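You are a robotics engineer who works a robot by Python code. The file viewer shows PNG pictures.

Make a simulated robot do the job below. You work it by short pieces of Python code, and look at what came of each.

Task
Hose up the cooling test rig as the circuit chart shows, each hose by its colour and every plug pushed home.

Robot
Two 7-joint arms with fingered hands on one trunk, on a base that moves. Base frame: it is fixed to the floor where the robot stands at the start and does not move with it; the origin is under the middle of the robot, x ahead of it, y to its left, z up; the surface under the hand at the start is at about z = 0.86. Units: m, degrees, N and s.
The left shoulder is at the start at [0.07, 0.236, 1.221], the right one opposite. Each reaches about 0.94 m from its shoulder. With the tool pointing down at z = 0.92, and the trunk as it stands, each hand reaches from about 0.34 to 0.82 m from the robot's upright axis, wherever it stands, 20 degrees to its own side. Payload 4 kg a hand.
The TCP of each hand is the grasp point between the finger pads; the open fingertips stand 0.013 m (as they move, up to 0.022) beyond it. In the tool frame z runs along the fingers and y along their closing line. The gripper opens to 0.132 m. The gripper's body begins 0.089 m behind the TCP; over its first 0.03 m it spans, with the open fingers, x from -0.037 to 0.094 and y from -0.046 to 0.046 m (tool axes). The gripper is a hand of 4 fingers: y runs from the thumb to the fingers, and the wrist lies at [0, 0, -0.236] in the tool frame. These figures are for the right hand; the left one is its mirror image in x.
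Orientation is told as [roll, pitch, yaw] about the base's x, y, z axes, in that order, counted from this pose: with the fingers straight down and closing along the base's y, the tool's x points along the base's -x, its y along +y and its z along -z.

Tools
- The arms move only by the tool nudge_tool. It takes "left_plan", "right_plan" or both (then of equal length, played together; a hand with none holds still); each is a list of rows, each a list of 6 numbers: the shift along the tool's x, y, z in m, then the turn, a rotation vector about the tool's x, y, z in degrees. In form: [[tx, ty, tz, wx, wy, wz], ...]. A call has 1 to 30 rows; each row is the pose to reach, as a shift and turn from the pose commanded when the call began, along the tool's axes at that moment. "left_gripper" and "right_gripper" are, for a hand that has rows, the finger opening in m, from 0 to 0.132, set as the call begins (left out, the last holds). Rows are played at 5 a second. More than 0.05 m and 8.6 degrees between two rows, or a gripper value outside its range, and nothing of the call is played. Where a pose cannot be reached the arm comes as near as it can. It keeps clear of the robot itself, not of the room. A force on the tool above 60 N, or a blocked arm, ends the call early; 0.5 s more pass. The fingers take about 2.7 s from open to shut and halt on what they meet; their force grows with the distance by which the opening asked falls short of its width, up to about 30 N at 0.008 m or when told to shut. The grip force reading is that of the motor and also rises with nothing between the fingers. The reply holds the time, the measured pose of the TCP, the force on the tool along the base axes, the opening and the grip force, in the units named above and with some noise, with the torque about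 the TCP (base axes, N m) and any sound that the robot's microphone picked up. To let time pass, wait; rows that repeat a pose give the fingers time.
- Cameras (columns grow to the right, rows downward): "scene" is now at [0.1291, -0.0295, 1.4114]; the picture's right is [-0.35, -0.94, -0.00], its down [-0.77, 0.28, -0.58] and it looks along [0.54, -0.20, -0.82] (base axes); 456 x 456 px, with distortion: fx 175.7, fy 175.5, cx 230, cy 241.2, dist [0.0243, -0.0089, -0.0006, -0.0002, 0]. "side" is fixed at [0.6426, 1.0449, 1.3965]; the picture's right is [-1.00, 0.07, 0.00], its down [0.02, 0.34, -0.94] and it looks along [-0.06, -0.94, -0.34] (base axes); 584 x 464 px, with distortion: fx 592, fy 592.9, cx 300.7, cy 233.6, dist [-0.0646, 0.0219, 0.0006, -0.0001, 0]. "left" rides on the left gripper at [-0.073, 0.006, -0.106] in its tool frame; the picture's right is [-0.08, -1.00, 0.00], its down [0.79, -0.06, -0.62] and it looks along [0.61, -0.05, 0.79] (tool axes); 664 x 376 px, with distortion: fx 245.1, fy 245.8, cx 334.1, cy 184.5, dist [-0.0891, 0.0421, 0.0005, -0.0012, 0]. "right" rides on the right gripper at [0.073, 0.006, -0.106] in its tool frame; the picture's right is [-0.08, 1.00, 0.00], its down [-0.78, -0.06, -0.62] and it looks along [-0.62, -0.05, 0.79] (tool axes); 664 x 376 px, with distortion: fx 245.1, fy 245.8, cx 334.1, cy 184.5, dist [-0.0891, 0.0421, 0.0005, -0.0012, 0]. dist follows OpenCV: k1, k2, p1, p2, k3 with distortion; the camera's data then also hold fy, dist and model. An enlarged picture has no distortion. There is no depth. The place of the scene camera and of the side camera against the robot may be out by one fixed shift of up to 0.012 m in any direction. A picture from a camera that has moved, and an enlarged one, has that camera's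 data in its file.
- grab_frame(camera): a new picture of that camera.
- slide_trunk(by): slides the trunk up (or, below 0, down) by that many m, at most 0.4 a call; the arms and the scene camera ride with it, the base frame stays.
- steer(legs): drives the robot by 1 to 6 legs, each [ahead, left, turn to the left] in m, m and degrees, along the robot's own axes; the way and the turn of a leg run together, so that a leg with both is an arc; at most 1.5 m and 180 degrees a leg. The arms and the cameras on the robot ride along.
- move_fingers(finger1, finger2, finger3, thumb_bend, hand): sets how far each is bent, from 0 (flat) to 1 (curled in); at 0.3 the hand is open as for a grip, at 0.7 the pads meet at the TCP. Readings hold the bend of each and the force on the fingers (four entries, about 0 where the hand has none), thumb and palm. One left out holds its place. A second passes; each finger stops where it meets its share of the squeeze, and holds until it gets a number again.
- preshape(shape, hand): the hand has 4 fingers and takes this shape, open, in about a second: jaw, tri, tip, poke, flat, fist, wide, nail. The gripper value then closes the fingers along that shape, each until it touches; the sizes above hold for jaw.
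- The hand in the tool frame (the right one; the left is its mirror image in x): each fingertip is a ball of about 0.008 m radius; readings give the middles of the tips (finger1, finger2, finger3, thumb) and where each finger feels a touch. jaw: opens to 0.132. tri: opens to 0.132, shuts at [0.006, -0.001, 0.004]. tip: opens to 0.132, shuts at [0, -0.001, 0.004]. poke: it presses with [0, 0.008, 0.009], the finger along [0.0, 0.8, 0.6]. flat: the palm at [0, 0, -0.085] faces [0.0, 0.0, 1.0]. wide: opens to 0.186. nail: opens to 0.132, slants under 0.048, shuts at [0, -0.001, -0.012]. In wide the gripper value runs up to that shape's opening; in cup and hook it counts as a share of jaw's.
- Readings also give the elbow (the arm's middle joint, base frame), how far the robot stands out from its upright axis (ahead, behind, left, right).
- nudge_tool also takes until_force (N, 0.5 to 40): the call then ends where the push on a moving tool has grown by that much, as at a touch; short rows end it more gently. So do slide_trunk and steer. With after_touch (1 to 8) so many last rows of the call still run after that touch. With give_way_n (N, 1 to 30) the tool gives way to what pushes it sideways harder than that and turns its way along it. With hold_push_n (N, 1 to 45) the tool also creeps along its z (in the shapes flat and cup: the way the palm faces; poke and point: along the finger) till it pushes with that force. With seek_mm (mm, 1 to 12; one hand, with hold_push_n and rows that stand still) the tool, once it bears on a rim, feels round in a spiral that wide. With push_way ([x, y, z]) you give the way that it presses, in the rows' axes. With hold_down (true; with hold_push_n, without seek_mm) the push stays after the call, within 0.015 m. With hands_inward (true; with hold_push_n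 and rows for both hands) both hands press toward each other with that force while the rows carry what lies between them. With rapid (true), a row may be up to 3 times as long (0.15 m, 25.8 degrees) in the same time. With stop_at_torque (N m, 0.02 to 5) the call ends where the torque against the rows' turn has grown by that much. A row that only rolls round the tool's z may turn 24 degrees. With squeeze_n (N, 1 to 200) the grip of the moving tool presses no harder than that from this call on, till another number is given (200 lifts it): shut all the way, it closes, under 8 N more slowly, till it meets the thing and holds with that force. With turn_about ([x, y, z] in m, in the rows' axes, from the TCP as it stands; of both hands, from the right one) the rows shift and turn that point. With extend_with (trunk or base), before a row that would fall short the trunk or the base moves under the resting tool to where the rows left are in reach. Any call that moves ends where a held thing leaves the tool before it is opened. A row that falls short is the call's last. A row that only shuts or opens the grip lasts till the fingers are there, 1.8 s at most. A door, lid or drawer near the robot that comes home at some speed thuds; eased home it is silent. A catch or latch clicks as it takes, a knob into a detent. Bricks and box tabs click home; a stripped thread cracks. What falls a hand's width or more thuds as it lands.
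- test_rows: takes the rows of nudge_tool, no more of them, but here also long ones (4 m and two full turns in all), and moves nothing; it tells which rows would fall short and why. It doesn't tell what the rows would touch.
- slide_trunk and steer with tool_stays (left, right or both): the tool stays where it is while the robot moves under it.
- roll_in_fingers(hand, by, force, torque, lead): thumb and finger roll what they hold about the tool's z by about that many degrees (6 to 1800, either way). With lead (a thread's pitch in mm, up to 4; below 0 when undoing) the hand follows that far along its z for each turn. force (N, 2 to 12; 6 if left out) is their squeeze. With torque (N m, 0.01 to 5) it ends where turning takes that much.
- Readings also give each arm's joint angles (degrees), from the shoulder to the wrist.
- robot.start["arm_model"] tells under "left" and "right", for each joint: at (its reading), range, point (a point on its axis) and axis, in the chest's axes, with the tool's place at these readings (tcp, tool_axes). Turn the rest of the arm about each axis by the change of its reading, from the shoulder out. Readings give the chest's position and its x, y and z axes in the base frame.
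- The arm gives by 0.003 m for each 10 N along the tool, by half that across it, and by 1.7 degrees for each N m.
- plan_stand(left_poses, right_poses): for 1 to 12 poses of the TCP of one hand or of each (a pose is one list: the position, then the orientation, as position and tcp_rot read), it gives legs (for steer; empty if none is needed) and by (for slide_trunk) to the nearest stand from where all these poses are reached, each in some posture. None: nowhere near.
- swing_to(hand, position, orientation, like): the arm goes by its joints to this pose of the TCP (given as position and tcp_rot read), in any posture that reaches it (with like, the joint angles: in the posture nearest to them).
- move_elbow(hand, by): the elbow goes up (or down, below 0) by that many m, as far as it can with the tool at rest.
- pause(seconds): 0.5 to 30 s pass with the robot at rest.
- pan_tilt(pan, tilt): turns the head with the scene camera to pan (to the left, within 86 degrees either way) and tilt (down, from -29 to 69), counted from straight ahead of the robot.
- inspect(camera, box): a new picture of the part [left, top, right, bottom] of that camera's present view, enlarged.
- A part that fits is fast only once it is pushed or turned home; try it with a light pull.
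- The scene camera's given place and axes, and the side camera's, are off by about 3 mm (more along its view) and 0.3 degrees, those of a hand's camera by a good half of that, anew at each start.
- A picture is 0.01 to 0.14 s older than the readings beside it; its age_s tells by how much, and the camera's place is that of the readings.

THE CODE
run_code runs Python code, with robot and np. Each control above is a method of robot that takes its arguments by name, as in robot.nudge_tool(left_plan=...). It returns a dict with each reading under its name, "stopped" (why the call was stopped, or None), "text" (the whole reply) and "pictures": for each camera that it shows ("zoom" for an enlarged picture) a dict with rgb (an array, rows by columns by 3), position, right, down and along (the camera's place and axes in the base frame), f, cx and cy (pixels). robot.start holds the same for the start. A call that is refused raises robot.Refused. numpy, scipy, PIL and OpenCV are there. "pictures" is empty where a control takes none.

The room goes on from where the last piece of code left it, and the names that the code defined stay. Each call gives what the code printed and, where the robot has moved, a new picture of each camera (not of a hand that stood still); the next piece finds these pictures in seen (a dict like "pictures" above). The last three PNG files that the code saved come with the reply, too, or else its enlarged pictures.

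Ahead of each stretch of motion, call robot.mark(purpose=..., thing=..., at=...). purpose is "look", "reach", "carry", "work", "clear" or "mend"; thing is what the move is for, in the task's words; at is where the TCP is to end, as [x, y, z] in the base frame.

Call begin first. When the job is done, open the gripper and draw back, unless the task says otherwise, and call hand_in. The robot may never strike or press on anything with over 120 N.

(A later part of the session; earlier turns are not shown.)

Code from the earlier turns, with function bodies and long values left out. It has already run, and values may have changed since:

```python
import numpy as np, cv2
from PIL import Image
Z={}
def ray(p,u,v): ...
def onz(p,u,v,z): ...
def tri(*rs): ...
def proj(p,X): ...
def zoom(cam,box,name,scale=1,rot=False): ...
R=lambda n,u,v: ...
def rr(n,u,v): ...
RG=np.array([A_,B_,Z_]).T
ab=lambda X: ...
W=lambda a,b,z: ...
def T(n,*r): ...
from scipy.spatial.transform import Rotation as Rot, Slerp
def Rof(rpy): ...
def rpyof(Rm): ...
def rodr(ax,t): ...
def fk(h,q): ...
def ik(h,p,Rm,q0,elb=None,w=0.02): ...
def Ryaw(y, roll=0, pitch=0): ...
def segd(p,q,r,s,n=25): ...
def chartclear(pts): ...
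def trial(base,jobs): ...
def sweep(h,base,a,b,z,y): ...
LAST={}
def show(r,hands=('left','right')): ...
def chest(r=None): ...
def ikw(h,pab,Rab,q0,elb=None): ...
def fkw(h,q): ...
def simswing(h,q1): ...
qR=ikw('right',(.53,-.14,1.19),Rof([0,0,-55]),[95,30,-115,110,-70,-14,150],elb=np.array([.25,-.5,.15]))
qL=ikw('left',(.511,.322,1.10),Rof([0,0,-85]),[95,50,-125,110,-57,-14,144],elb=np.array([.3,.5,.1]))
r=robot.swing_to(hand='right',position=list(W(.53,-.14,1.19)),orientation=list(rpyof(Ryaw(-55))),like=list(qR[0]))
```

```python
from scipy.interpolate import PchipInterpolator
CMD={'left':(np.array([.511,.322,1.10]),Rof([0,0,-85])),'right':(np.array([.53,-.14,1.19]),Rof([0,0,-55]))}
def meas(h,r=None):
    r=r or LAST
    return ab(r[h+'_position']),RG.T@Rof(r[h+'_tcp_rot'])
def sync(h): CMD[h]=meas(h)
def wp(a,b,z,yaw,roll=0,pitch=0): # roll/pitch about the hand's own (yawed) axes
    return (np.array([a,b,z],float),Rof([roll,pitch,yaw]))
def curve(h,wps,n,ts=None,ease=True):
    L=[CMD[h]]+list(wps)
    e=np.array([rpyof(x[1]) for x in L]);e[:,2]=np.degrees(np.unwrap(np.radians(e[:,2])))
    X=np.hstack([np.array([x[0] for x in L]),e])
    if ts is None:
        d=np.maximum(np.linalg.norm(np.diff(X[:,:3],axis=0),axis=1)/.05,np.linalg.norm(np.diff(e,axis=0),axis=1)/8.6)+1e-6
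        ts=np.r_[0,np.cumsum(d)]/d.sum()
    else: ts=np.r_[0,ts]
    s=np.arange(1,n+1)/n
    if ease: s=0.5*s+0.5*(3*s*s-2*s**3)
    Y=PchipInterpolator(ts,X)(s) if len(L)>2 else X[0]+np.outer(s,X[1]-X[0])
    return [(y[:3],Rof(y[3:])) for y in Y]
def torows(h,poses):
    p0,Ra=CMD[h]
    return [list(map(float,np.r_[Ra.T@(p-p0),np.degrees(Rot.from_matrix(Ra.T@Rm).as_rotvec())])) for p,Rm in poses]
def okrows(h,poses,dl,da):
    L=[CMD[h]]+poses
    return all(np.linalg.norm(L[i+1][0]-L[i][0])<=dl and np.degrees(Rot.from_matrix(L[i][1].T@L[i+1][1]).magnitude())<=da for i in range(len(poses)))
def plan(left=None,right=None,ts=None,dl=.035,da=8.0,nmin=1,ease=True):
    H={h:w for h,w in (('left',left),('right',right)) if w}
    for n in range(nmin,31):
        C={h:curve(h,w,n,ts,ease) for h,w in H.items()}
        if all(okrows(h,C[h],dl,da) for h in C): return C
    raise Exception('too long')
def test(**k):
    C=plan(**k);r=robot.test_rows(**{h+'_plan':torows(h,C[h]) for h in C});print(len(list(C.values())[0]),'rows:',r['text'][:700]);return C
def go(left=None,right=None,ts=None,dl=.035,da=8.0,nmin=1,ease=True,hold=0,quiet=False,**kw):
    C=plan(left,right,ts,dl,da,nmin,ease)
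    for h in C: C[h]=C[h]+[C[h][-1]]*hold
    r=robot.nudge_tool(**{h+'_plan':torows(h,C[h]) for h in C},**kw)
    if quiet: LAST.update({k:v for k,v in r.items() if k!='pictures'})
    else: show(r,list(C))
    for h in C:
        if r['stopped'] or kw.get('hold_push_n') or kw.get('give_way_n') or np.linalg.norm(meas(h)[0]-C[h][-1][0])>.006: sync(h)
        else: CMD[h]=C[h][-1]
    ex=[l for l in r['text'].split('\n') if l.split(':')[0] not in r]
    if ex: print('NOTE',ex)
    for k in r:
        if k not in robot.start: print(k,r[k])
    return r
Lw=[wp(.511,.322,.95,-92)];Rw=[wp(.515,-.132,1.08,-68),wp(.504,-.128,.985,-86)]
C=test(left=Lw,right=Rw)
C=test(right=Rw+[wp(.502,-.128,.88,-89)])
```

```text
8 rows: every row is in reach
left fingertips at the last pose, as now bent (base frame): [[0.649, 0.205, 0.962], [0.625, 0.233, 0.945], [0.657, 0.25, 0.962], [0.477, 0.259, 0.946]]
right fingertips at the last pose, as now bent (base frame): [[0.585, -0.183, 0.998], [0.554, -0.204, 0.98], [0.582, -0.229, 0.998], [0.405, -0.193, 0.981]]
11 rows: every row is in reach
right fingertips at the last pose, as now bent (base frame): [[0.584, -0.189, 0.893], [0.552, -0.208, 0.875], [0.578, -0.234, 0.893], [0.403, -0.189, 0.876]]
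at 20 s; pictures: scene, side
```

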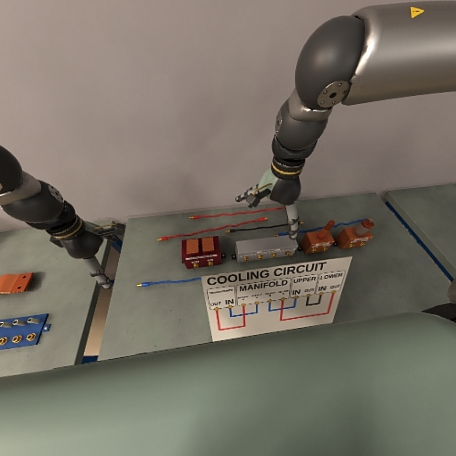

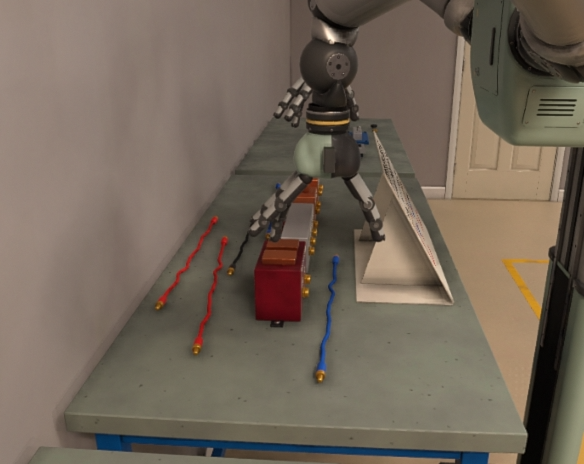

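```python
robot.mark(purpose='reach',thing='near blue hose, both plugs',at=list(W(.504,-.128,.985)))
r=go(left=Lw,right=Rw,nmin=11,left_gripper=.034,right_gripper=.034)
for h in ('left','right'): print(r[h+'_bend'],r[h+'_fingertips'])
```

```text
t 23.7 stopped None
left ab [0.5107 0.3215 0.9505] rpy [ -0.1  -0.2 -91.8] F [-0.7 -0.1 -0.3] w 0.0353 gf 0.1 ff [0.1, 0.0, 0.0, 0.0, 0.0, 0.0] q [97.6, 57.2, -123.6, 121.3, -64.2, -10.0, 148.6] elb [0.39 0.55 1.39]
right ab [ 0.506  -0.1283  0.9843] rpy [ -0.3  -0.2 -85.8] F [ 0.2  0.  -0.5] w 0.0334 gf 0.0 ff [0.1, 0.0, 0.1, 0.0, 0.1, 0.1] q [101.8, 34.5, -121.5, 125.2, -64.1, -5.7, 172.6] elb [ 0.48 -0.38  1.43]
left joints allow a turn about the tool's z of [320.0, -20.0]
right joints allow a turn about the tool's z of [0.0, -350.0]
[0.04, 0.6, 0.04, 0.59] [[-0.0225, 0.0995, -0.0093], [0.001, 0.0253, 0.0059], [0.0232, 0.0991, -0.0083], [0.0004, -0.0267, 0.0032]]
[0.02, 0.6, 0.02, 0.6] [[0.023, 0.1006, -0.011], [-0.0002, 0.0248, 0.005], [-0.0238, 0.1011, -0.0112], [-0.0002, -0.0277, 0.0036]]
at 24 s; pictures: scene, right, left, side
```

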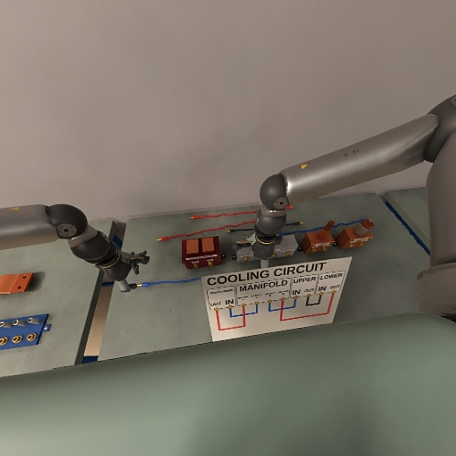

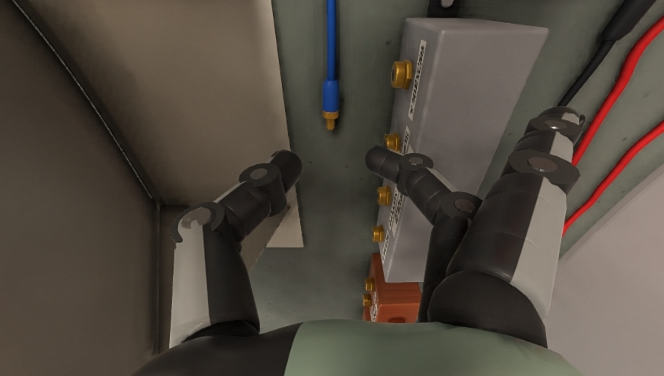

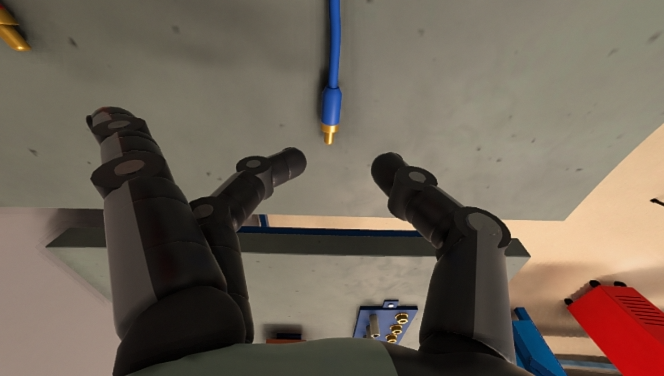

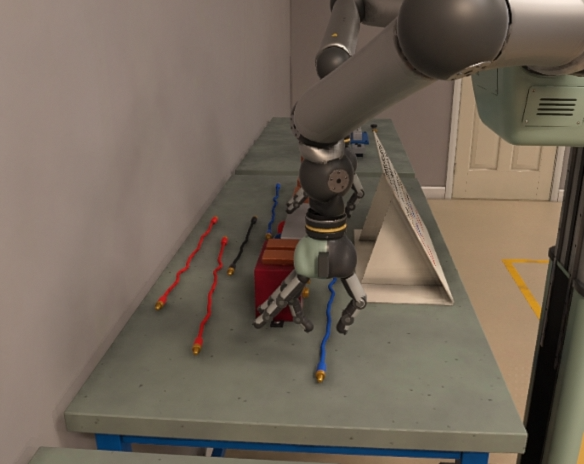

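```python
zoom('side',[245,215,385,345],'s5',2)
zoom('right',[270,40,440,200],'r7',2)
zoom('left',[240,60,420,220],'l4',2)
```

```text
at 24 s; pictures: s5.png, r7.png, l4.png
```

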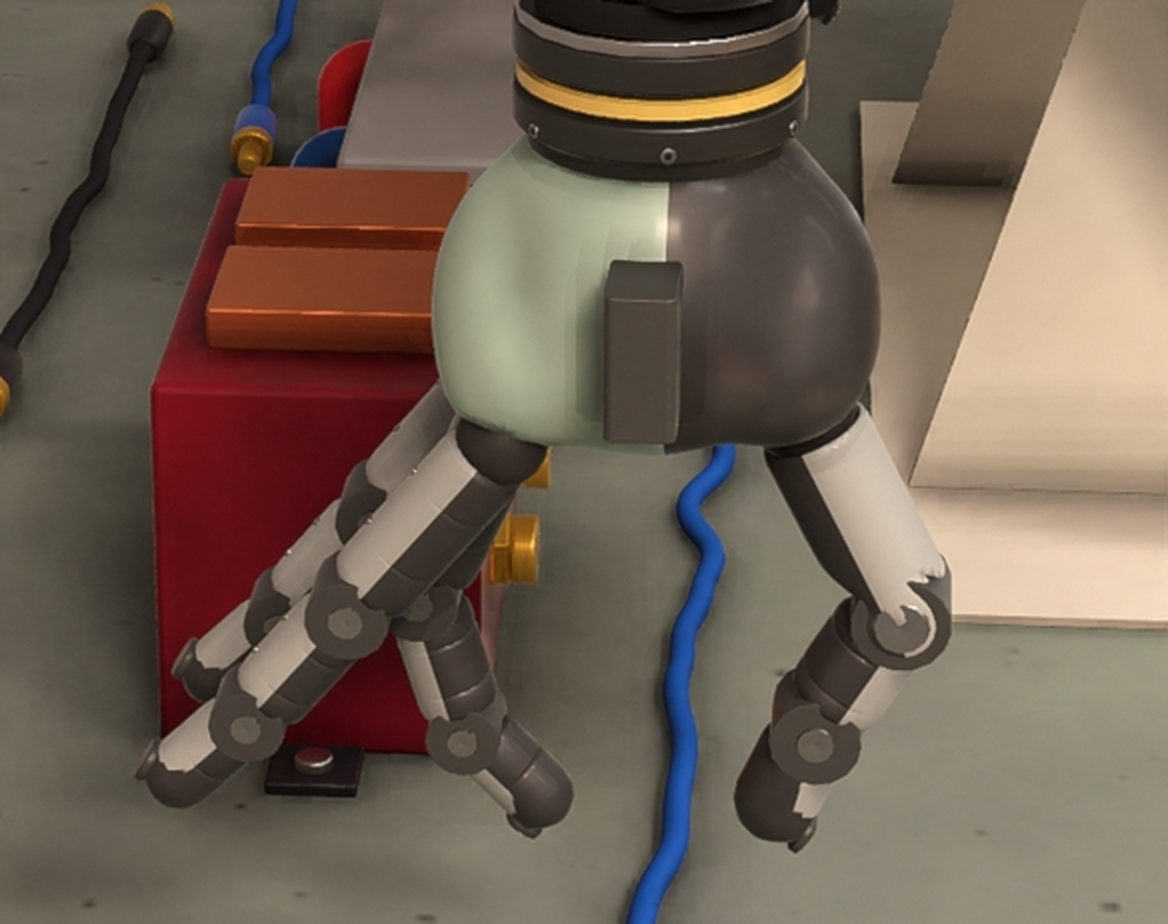

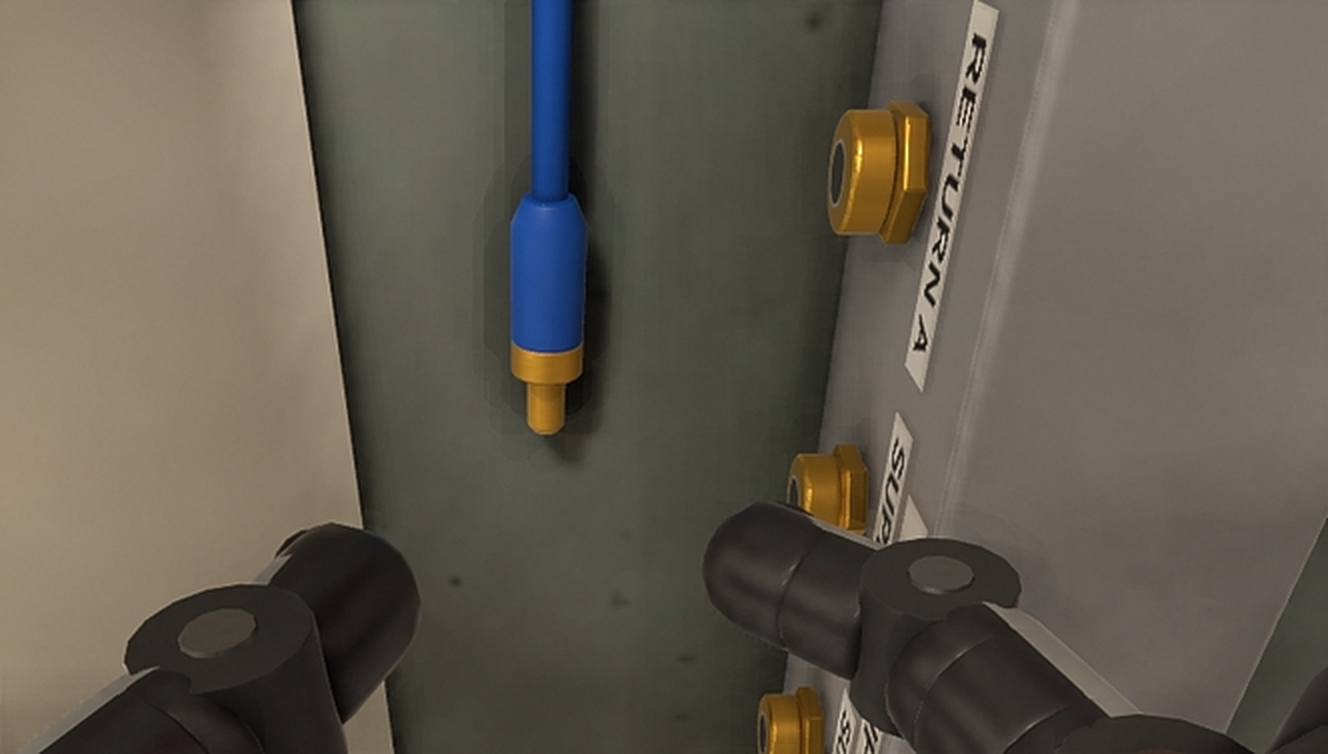

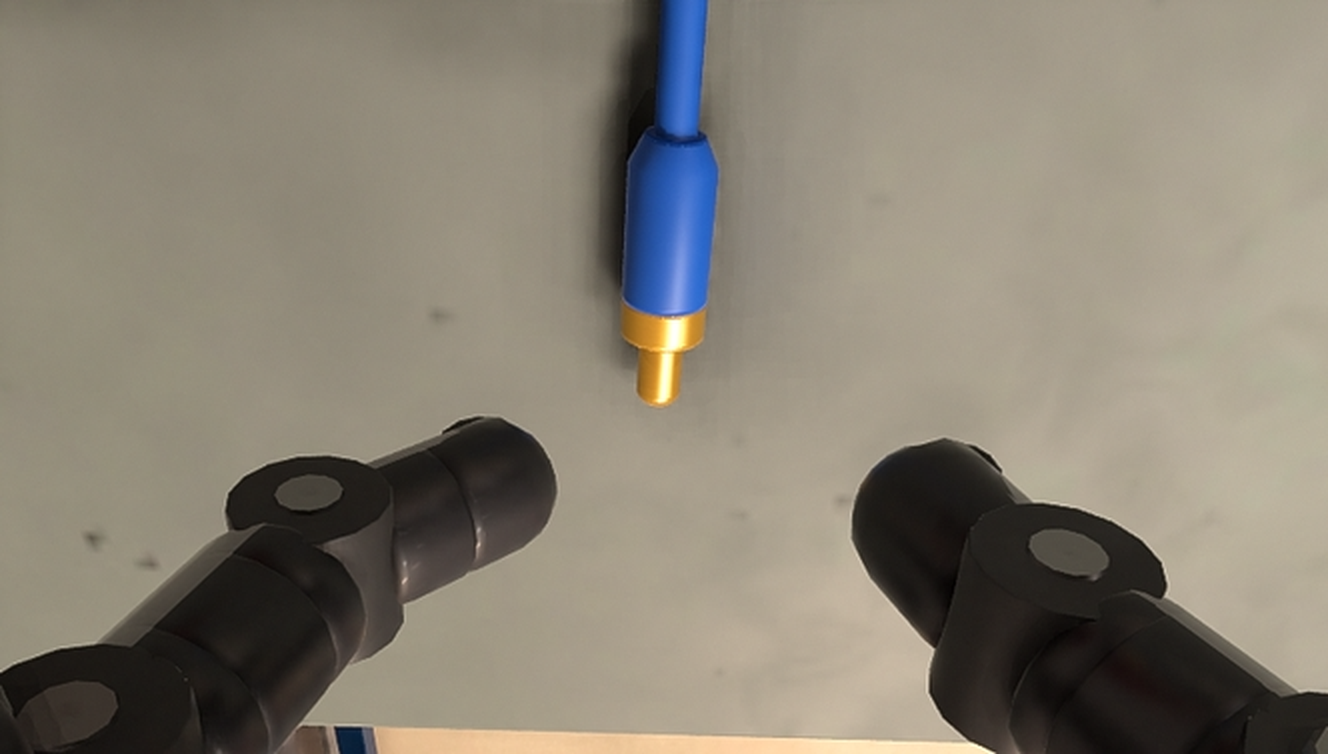

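```python
def onplane(p,u,v,X0,n):
    o,d=ray(p,u,v);o=RG.T@o;d=RG.T@d;return o+d*((np.array(X0)-o)@n)/(d@n)
pL,RL=meas('left')
def tl(u,v,x=0): return RL.T@(onplane(Z['s5'],u,v,pL+x*RL[:,0],RL[:,0])-pL)
ft=np.array(r['left_fingertips'])
off=ft[1]-tl(540,795);print('off',off)
for n,u,v,x in [('f2 tip',540,795,0),('f2 tip edge',574,795,0),('f2 dip',462,741,.008),('f2 dip out',427,741,.004),('f2 pip',418,607,.008),('f2 pip out',385,607,.004),('nail',525,838,0),('th tip',775,800,0),('th tip edge',735,800,0),('th dip',814,745,.008),('th dip out',861,745,.004),('th pip',900,633,.01),('th out',951,615,.004),('th nail',797,851,0),('f3 base',497,447,.023),('f3 pip',343,623,.031),('f3 dip',243,731,.031),('f3 tip',183,775,.023),('body',433,300,0),('body',880,300,0)]:
    print(n,tl(u,v,x)+off)
for n,pts in [('r7',[(546,432),(547,371),(547,344),(549,225),(511,290),(585,290),(527,400),(565,400),(551,200)]),('l4',[(657,402),(662,338),(664,306),(674,165),(625,240),(713,245),(638,370),(681,372),(681,138)])]:
    print(n,np.array([ab(onz(Z[n],u,v,.8695)) for u,v in pts]))
T('RET_A',R('r7',836,172),R('r6',838,45),R('l1',467,132))
print([ab(onz(Z['r7'],u,v,.903)) for u,v in [(836,172),(836,141),(836,203),(860,110),(860,235),(925,170)]])
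```

```text
off [0.001  0.0017 0.0035]
f2 tip [0.001  0.0253 0.0059]
f2 tip edge [0.001  0.0179 0.0055]
f2 dip [ 0.009   0.0414 -0.0107]
f2 dip out [ 0.005   0.0494 -0.0081]
f2 pip [ 0.009   0.0506 -0.0422]
f2 pip out [ 0.005   0.0582 -0.0398]
nail [0.001  0.0286 0.0167]
th tip [ 0.001  -0.0256  0.0042]
th tip edge [ 0.001  -0.0169  0.0047]
th dip [ 0.009  -0.0337 -0.0139]
th dip out [ 0.005  -0.0436 -0.0123]
th pip [ 0.011  -0.051  -0.0423]
th out [ 0.005  -0.0615 -0.044 ]
th nail [ 0.001  -0.0306  0.0164]
f3 base [ 0.024   0.0322 -0.087 ]
f3 pip [ 0.032   0.0634 -0.0494]
f3 dip [ 0.032   0.0848 -0.0231]
f3 tip [ 0.024   0.0993 -0.0075]
body [ 0.001   0.0479 -0.1093]
body [ 0.001  -0.0445 -0.1132]
r7 [[ 0.5007 -0.1604  0.8695]
 [ 0.5011 -0.1468  0.8695]
 [ 0.5012 -0.1411  0.8695]
 [ 0.5019 -0.1178  0.8695]
 [ 0.4943 -0.1301  0.8695]
 [ 0.5089 -0.1302  0.8695]
 [ 0.4968 -0.1532  0.8695]
 [ 0.5048 -0.1532  0.8695]
 [ 0.5024 -0.1132  0.8695]]
l4 [[0.5139 0.3492 0.8695]
 [0.5135 0.3362 0.8695]
 [0.5133 0.3301 0.8695]
 [0.5126 0.3057 0.8695]
 [0.5204 0.3185 0.8695]
 [0.5054 0.3187 0.8695]
 [0.5176 0.3427 0.8695]
 [0.5097 0.3428 0.8695]
 [0.5116 0.3014 0.8695]]
RET_A [ 0.5502 -0.1035  0.8989] [0.0024 0.0006 0.0019]
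[array([ 0.5477, -0.1004,  0.903 ]), array([ 0.5471, -0.0959,  0.903 ]), array([ 0.5484, -0.1051,  0.903 ]), array([ 0.5501, -0.0916,  0.903 ]), array([ 0.553, -0.11 ,  0.903]), array([ 0.5617, -0.1002,  0.903 ])]
at 24 s; pictures: none, as the robot has not moved
```

```python
def overlay_tips(h,name,out):
    p=Z[name];im=p['rgb'].copy();P0,Rm=meas(h)
    for i,t in enumerate(LAST[h+'_fingertips']):
        X=RG@(P0+Rm@np.array(t));u=proj(p,X);d=np.linalg.norm(X-p['position'])
        for rad in (.008,.01): cv2.circle(im,(int(u[0]),int(u[1])),int(p['f']*rad/d),(0,255,0),1)
        cv2.circle(im,(int(u[0]),int(u[1])),2,(0,255,0),-1)
    Image.fromarray(im).save(out)
overlay_tips('left','l4','o1.png');overlay_tips('right','r7','o2.png')
C=test(right=[wp(.527,-.128,.99,-30),wp(.527,-.128,.99,30),wp(.497,-.126,.96,90),wp(.497,-.126,.875,90)],da=8.5)
```

```text
Traceback (most recent call last):
  File "code19", line 10, in <module>
    C=test(right=[wp(.527,-.128,.99,-30),wp(.527,-.128,.99,30),wp(.497,-.126,.96,90),wp(.497,-.126,.875,90)],da=8.5)
  File "code15", line 35, in test
    C=plan(**k);r=robot.test_rows(**{h+'_plan':torows(h,C[h]) for h in C});print(len(list(C.values())[0]),'rows:',r['text'][:700]);return C
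  File "code15", line 33, in plan
    raise Exception('too long')
Exception: too long
at 24 s; pictures: o1.png, o2.png
```

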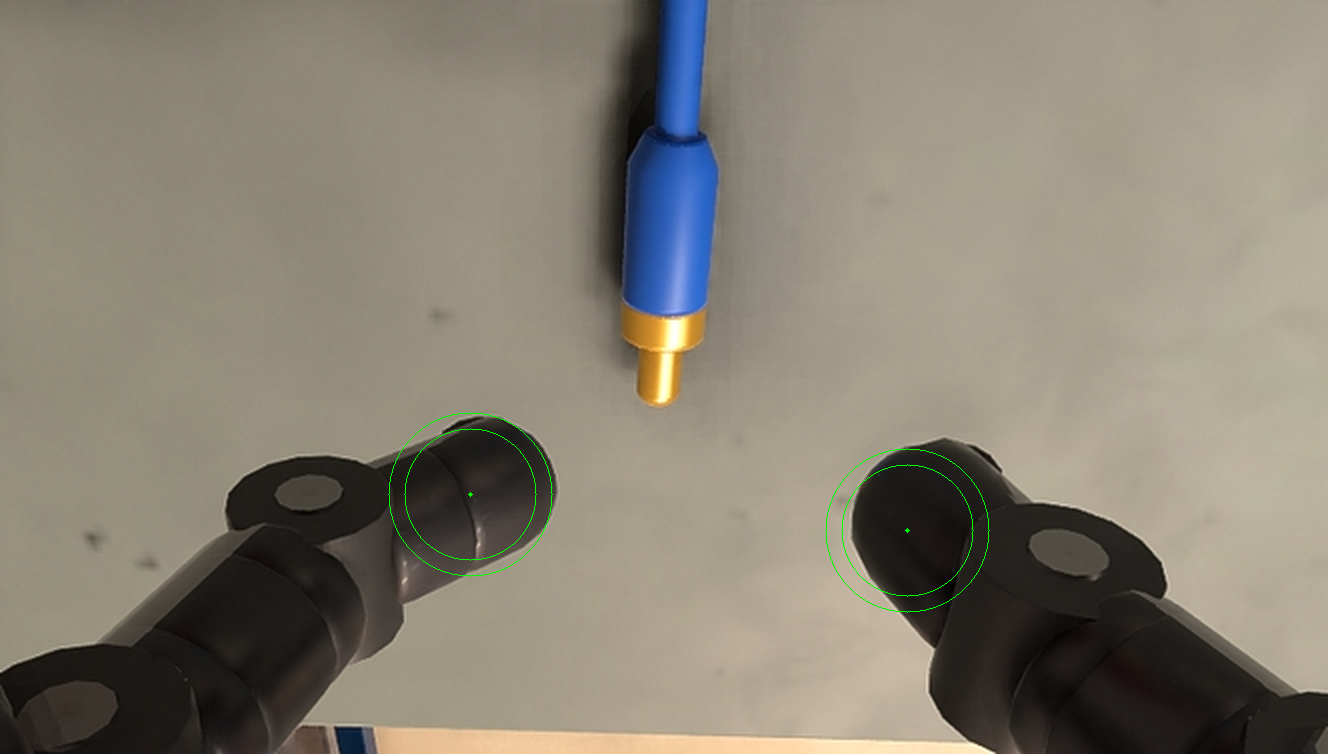

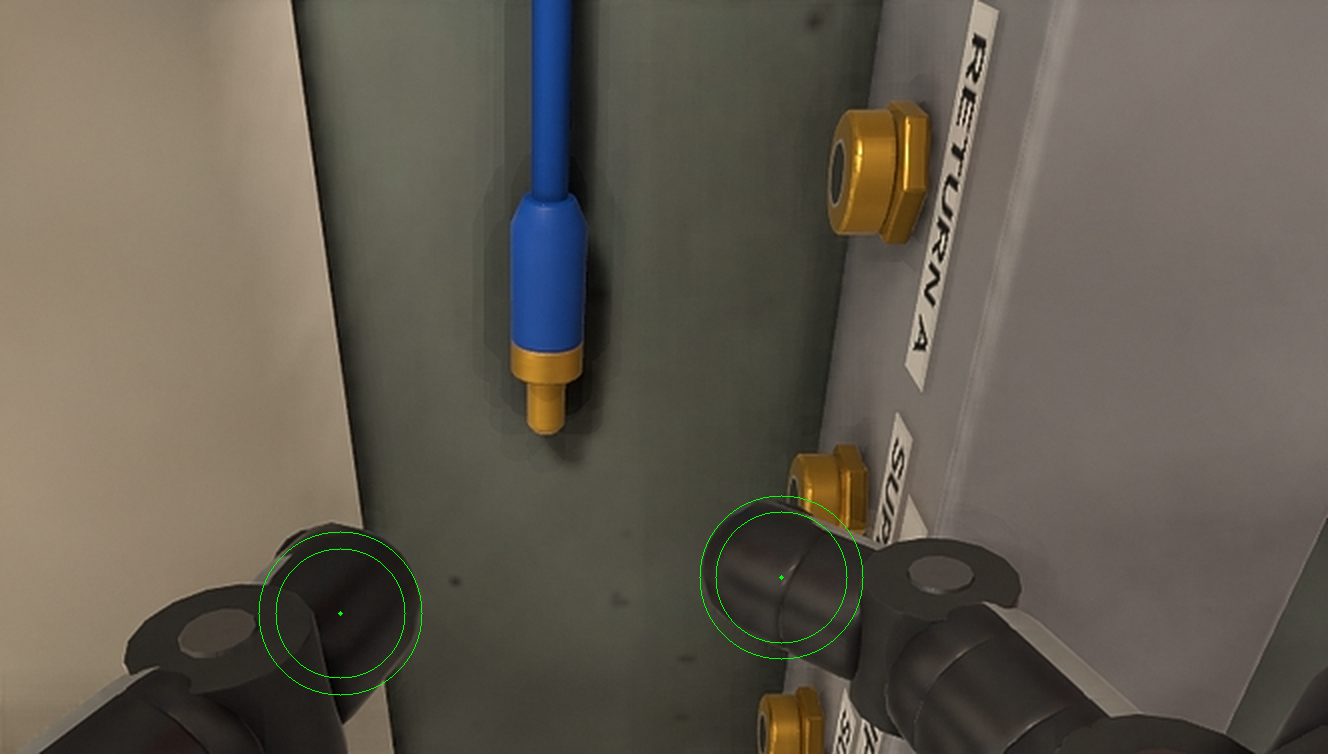

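```python
CORR={'left':np.array([-.0027,.0015,0]),'right':np.array([.001,.0012,0])}
def fixcam(cam,p):
    p=dict(p)
    if cam in CORR:
        c=CORR[cam];p['position']=p['position']+c[0]*p['right']+c[1]*p['down']+c[2]*p['along']
    return p
_zoom=zoom
def zoom(cam,box,name,scale=1,rot=False):
    p=_zoom(cam,[int(x) for x in box],name,scale,rot);Z[name]=fixcam(cam,p);return Z[name]
Z['l4']=fixcam('left',Z['l4']);Z['r7']=fixcam('right',Z['r7'])
for n,pts in [('r7',[(546,432),(551,200)]),('l4',[(657,402),(681,138)])]:
    print(n,np.array([ab(onz(Z[n],u,v,.868)) for u,v in pts]))
Rw=[wp(.527,-.128,.988,-35),wp(.527,-.128,.988,30),wp(.499,-.127,.962,91)]
C=test(right=Rw,da=8.5)
```

```text
r7 [[ 0.5017 -0.1625  0.868 ]
 [ 0.5033 -0.1148  0.868 ]]
l4 [[0.5166 0.3518 0.868 ]
 [0.5142 0.3034 0.868 ]]
26 rows: every row is in reach
right fingertips at the last pose, as now bent (base frame): [[0.373, -0.207, 0.973], [0.451, -0.194, 0.957], [0.378, -0.162, 0.973], [0.503, -0.201, 0.958]]
at 24 s; pictures: scene, side
```

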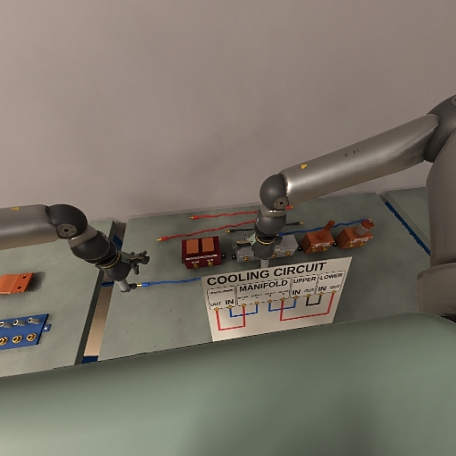

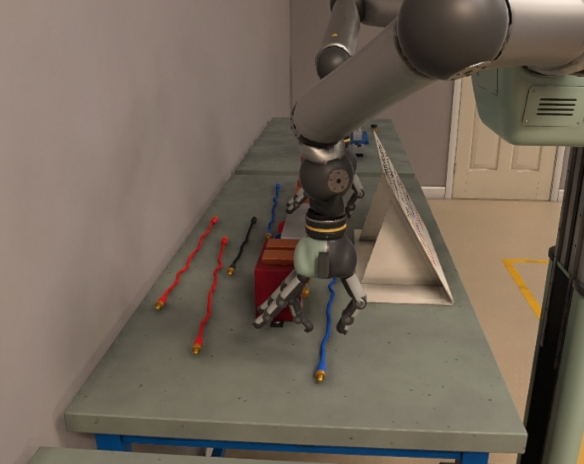

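```python
from scipy.spatial import cKDTree
def chain(pts,rs,n=4):
    o=[]
    for i in range(len(pts)-1):
        for s in np.linspace(0,1,n): o.append(np.r_[np.array(pts[i])*(1-s)+np.array(pts[i+1])*s,rs[i]*(1-s)+rs[i+1]*s])
    return o
def handmodel(h,w,splay=True):
    S_=[];N=[]
    def add(n,l): S_.extend(l);N.extend([n]*len(l))
    f2=lambda x:chain([(x,w/2+.008,.005),(x,w/2+.024-(w-.034)*.15,-.011),(x,.0506+(w-.034)*.2,-.042),(x,.032,-.087)],[.008,.009,.009,.01])
    add('f2',f2(0))
    add('thumb',chain([(0,-w/2-.01,.004),(0,-w/2-.017+(w-.034)*.15,-.014),(0,-.051-(w-.034)*.2,-.042),(0,-.034,-.087)],[.009,.01,.011,.011]))
    for x in(-.023,.023):
        add('f13',chain([(x,.101,-.011),(x,.085,-.025),(x,.0634,-.05),(x,.032,-.087)],[.008,.009,.0095,.01]) if splay else f2(x))
    add('body',[np.array([x,y,z,.025]) for x in(-.015,.015) for y in(-.021,0,.021) for z in(-.11,-.12)])
    add('box',[np.array([-.038,0,z,.008]) for z in(-.097,-.11,-.123)])
    add('cam',[np.array([.08,y,-.108,.017]) for y in(0,.012)]+[np.array([.06,.006,-.108,.006]),np.array([.075,.006,-.13,.005])])
    add('wrist',chain([(0,0,-.15),(0,0,-.2)],[.032,.03])+[np.array([0,0,-.236,.045])])
    S_=np.array(S_)
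    if h=='left': S_[:,0]*=-1
    return S_,N
PB={'T_OUT':.1033,'T_IN':.043,'RET_A':-.1024,'SUP_A':-.1635,'SUP_B':-.2235,'RET_B':-.2833,'U_IN':-.396,'U_OUT':-.4446,'L_IN':-.5587,'L_OUT':-.6065}
BOX={'trafo':(.5625,.642,-.005,.155,.86,.967),'tblocks':(.568,.635,.01,.14,.86,.982),'manif':(.5625,.621,-.317,-.068,.86,.948),'upper':(.5625,.621,-.468,-.372,.86,.95),'lower':(.5625,.621,-.631,-.535,.86,.952),
'urod':(.579,.603,-.432,-.408,.86,1.05),'lrod':(.572,.61,-.602,-.564,.86,1.005),'lpin':(.586,.596,-.588,-.578,.86,1.036),'pipeR':(.62,.65,-.276,-.258,.86,.912),'pipeB':(.62,.65,-.20,-.182,.86,.912),'wall':(.89,1.2,-2,2,0,2),'cbase':(.26,.457,-.35,.068,.86,.866)}
for k,b in PB.items(): BOX[k]=(.5485,.563,b-.011,b+.011,.892,.914)
pts=[[.262+(.413-.262)*s,b,.862+(1.129-.862)*s] for s in np.linspace(0,1,70) for b in np.linspace(-.35,.068,90)]
for b in(-.021,-.272): pts+=[[.447+(.378-.447)*s-d,b,.864+(1.068-.864)*s] for s in np.linspace(0,1,60) for d in np.linspace(0,.18*(1-s),30)]
KD=cKDTree(pts)
def clear(h,poses,w=.034,splay=True,plug=0,lim=.02):
    S_,N=handmodel(h,w,splay);N=list(N)
    if plug:
        sx=plug*(-1 if h=='right' else 1);S_=np.vstack([S_,[[sx*.032,0,.005,.004],[sx*.016,0,.005,.0075],[0,0,.005,.0075]]]);N+=['plug']*3
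    L=[CMD[h]]+poses;out={}
    for i in range(len(poses)):
      for s in(.33,.67,1):
        p=L[i][0]*(1-s)+L[i+1][0]*s;Rm=Slerp([0,1],Rot.from_matrix([L[i][1],L[i+1][1]]))(s).as_matrix()
        X=p+S_[:,:3]@Rm.T
        D={'chart':KD.query(X)[0]-S_[:,3]}
        for k,b in BOX.items():
            lo,hi=np.array(b[::2]),np.array(b[1::2]);q=np.maximum(lo-X,X-hi)
            D[k]=np.linalg.norm(np.maximum(q,0),axis=1)+np.minimum(q.max(1),0)-S_[:,3]
        for k,d in D.items():
            j=d.argmin()
            if d[j]<lim and(k not in out or d[j]<out[k][0]): out[k]=(round(float(d[j]),4),N[j],i)
    print(h,'clear:',out)
clear('right',C['right'])
C2=plan(right=[wp(.499,-.127,.962,91),wp(.497,-.1265,.92,91.5),wp(.498,-.1265,.874,91.5)]) if False else None
sv=CMD['right'];CMD['right']=Rw[-1]
clear('right',plan(right=[wp(.496,-.1265,.92,91.5),wp(.498,-.1265,.874,91.5)])['right'],w=.03);CMD['right']=sv
```

```text
right clear: {}
right clear: {'manif': (0.0033, 'thumb', 3), 'RET_A': (0.001, 'thumb', 3), 'cbase': (0.0067, 'f2', 3), 'SUP_A': (0.0164, 'thumb', 3)}
at 24 s; pictures: none, as the robot has not moved
```

```python
robot.mark(purpose='reach',thing='near blue hose, both plugs',at=list(W(.497,-.128,.945)))
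Rw=[wp(.527,-.128,.988,-35),wp(.527,-.128,.988,30),wp(.497,-.128,.95,91)]
clear('right',plan(right=Rw,da=8.5)['right'])
r=go(left=[wp(.5145,.316,.905,-92.8)],right=Rw,da=8.5)
zoom('right',[250,20,420,200],'r8',2)
zoom('left',[240,80,420,240],'l5',2)
```

```text
right clear: {}
t 29.3 stopped None
left ab [0.5148 0.3161 0.9048] rpy [ -0.2   0.2 -92.9] F [-0.1  0.1  0. ] w 0.0353 gf 0.0 ff [0.0, 0.1, 0.0, 0.0, 0.1, 0.1] q [89.1, 54.3, -121.5, 115.9, -60.9, -14.0, 145.2] elb [0.4  0.53 1.36]
right ab [ 0.4976 -0.1273  0.9514] rpy [-0.  -0.1 91.1] F [1.3 0.3 0.7] w 0.0334 gf 0.0 ff [0.0, 0.0, 0.0, 0.0, 0.0, 0.1] q [98.2, 33.1, -124.5, 123.6, -60.8, -10.1, -5.3] elb [ 0.48 -0.37  1.41]
left joints allow a turn about the tool's z of [320.0, -30.0]
right joints allow a turn about the tool's z of [180.0, -170.0]
at 29 s; pictures: scene, right, left, side, r8.png, l5.png
```

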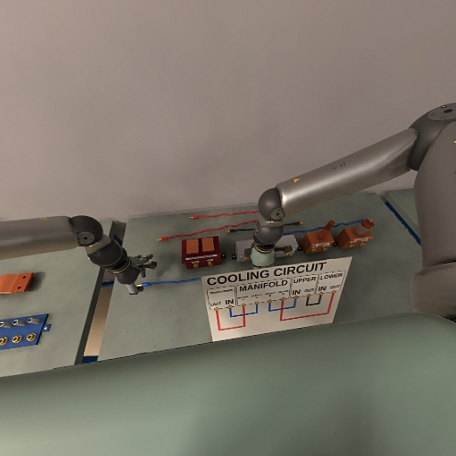

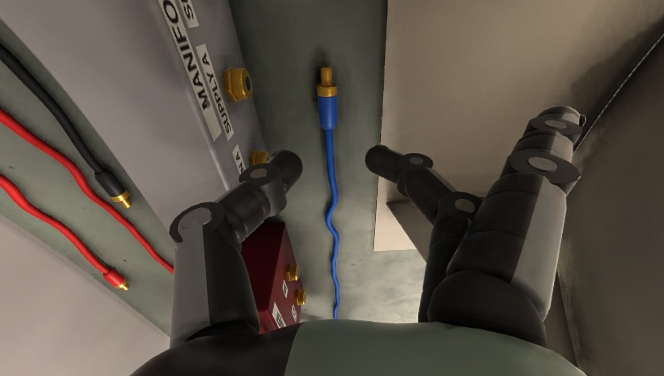

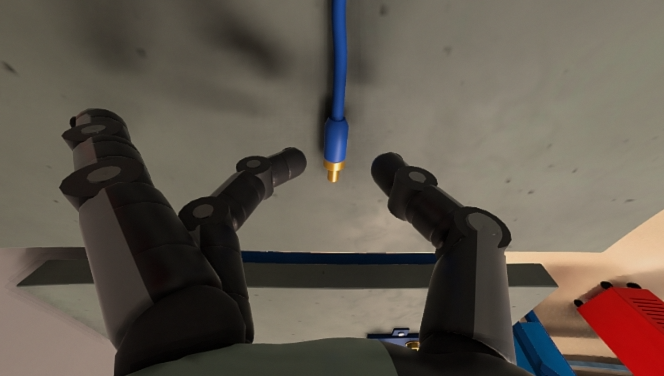

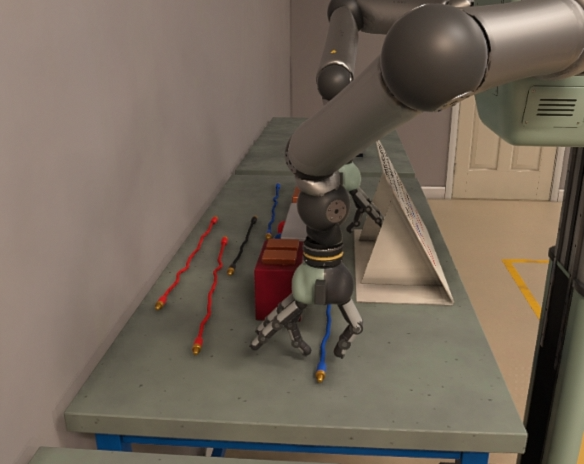

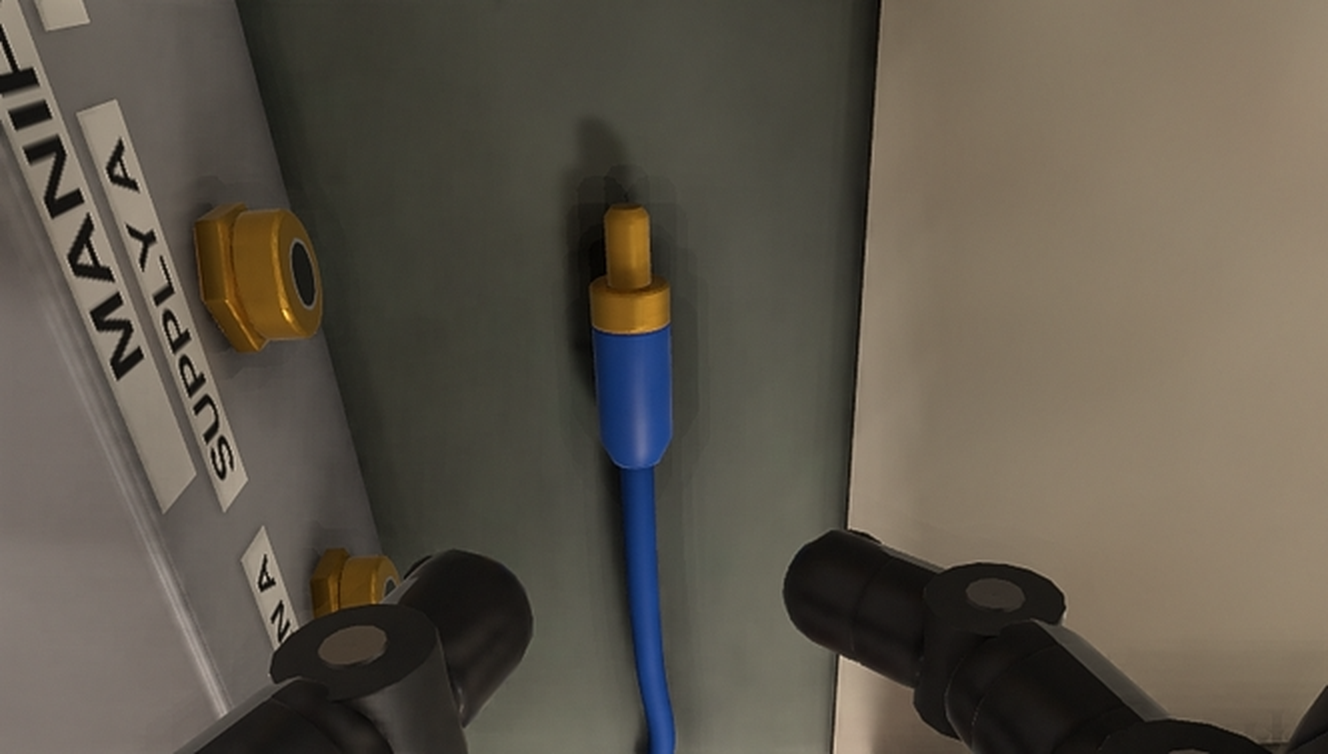

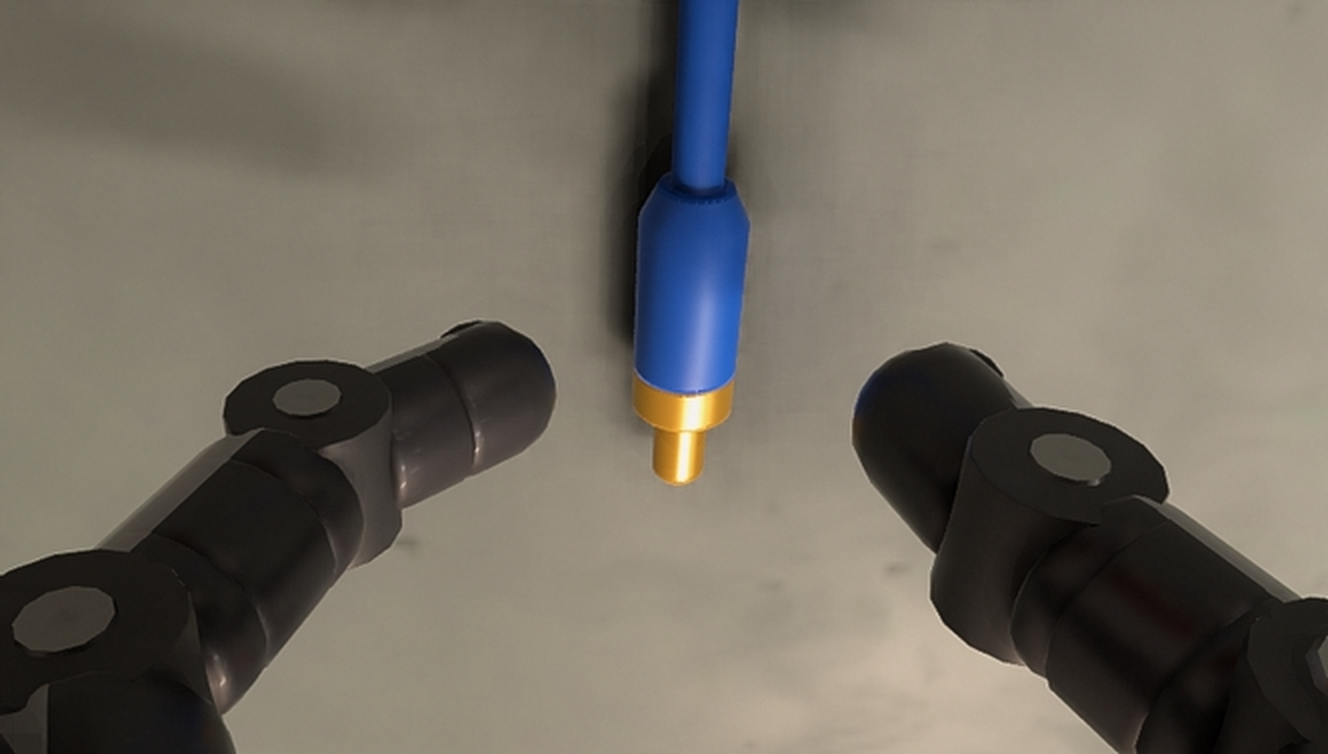

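```python
T('R tip',R('r8',626,210),R('r7',546,429))
T('R collar front',R('r8',629,294),R('r7',547,368))
T('R rear',R('r8',637,458),R('r7',551,206))
T('L tip',R('l5',678,474),R('l4',657,397))
print([ab(onz(Z['l5'],u,v,.868)) for u,v in [(678,474),(682,408),(699,194),(635,300),(744,305)]])
print([ab(onz(Z['r8'],u,v,.868)) for u,v in [(626,210),(629,294),(637,458),(593,380),(672,378)]])
T('SUP_A',R('r8',303,274),R('r7',793,491),rr('r1',196,335))
T('RET_A',R('r8',392,597),R('r7',836,172))
T('SUP_A',R('r8',303,274),R('r7',793,491))
```

```text
R tip [ 0.5011 -0.1604  0.8707] [0.0007 0.0007]
R collar front [ 0.5015 -0.1465  0.8716] [0.0006 0.0006]
R rear [ 0.5025 -0.1146  0.8723] [0.0009 0.0009]
L tip [0.5171 0.3415 0.8852] [0.0004 0.0004]
[array([0.5172, 0.3547, 0.868 ]), array([0.5169, 0.342 , 0.868 ]), array([0.5156, 0.3073, 0.868 ]), array([0.5242, 0.3235, 0.868 ]), array([0.5085, 0.3239, 0.868 ])]
[array([ 0.5005, -0.1598,  0.868 ]), array([ 0.5011, -0.1454,  0.868 ]), array([ 0.5019, -0.1126,  0.868 ]), array([ 0.5094, -0.1295,  0.868 ]), array([ 0.4938, -0.129 ,  0.868 ])]
SUP_A [ 0.5506 -0.1608  0.8973] [0.0012 0.0004 0.0011]
RET_A [ 0.549  -0.1021  0.9005] [0.0005 0.0005]
SUP_A [ 0.5498 -0.1601  0.899 ] [0.0001 0.0001]
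at 29 s; pictures: none, as the robot has not moved
```

```python
robot.mark(purpose='reach',thing='near blue hose, both plugs',at=list(W(.497,-.1255,.874)))
r=go(left=[wp(.516,.319,.89,-92.5),wp(.516,.319,.873,-92.5)],right=[wp(.4965,-.1257,.92,91.5),wp(.497,-.1257,.873,91.5)],ts=[.45,1],nmin=8,until_force=4)
zoom('right',[250,80,420,240],'r9',2)
zoom('left',[250,100,420,260],'l6',2)
```

```text
t 33.2 stopped stopped in row 8 (right hand): the force on the tool changed by as much as was asked; the commanded pose now lies on the row's line, as far along as the tool got
left ab [0.5161 0.3167 0.8746] rpy [ -0.2   0.2 -92.9] F [-0.4 -0.3 -0.1] w 0.0355 gf 0.1 ff [0.1, 0.1, 0.0, 0.0, 0.1, 0.1] q [85.0, 52.9, -121.9, 111.9, -57.3, -15.6, 142.4] elb [0.41 0.53 1.34]
right ab [ 0.4972 -0.1253  0.8742] rpy [ 0.1  0.1 91.5] F [-0.8 -0.9  2.3] w 0.0337 gf 0.0 ff [0.0, 0.7, 0.0, 0.1, 1.4, 0.1] q [87.3, 30.7, -126.1, 114.3, -56.0, -16.7, -12.2] elb [ 0.49 -0.36  1.35]
right_touch [None, [-0.0007, 0.0243, 0.0143], None, [-0.0008, -0.0298, 0.0136]]
left joints allow a turn about the tool's z of [320.0, -30.0]
right joints allow a turn about the tool's z of [190.0, -160.0]
stopped in row 8 (right hand) the force on the tool changed by as much as was asked; the commanded pose now lies on the row's line, as far along as the tool got
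at 33 s; pictures: scene, right, left, side, r9.png, l6.png
```

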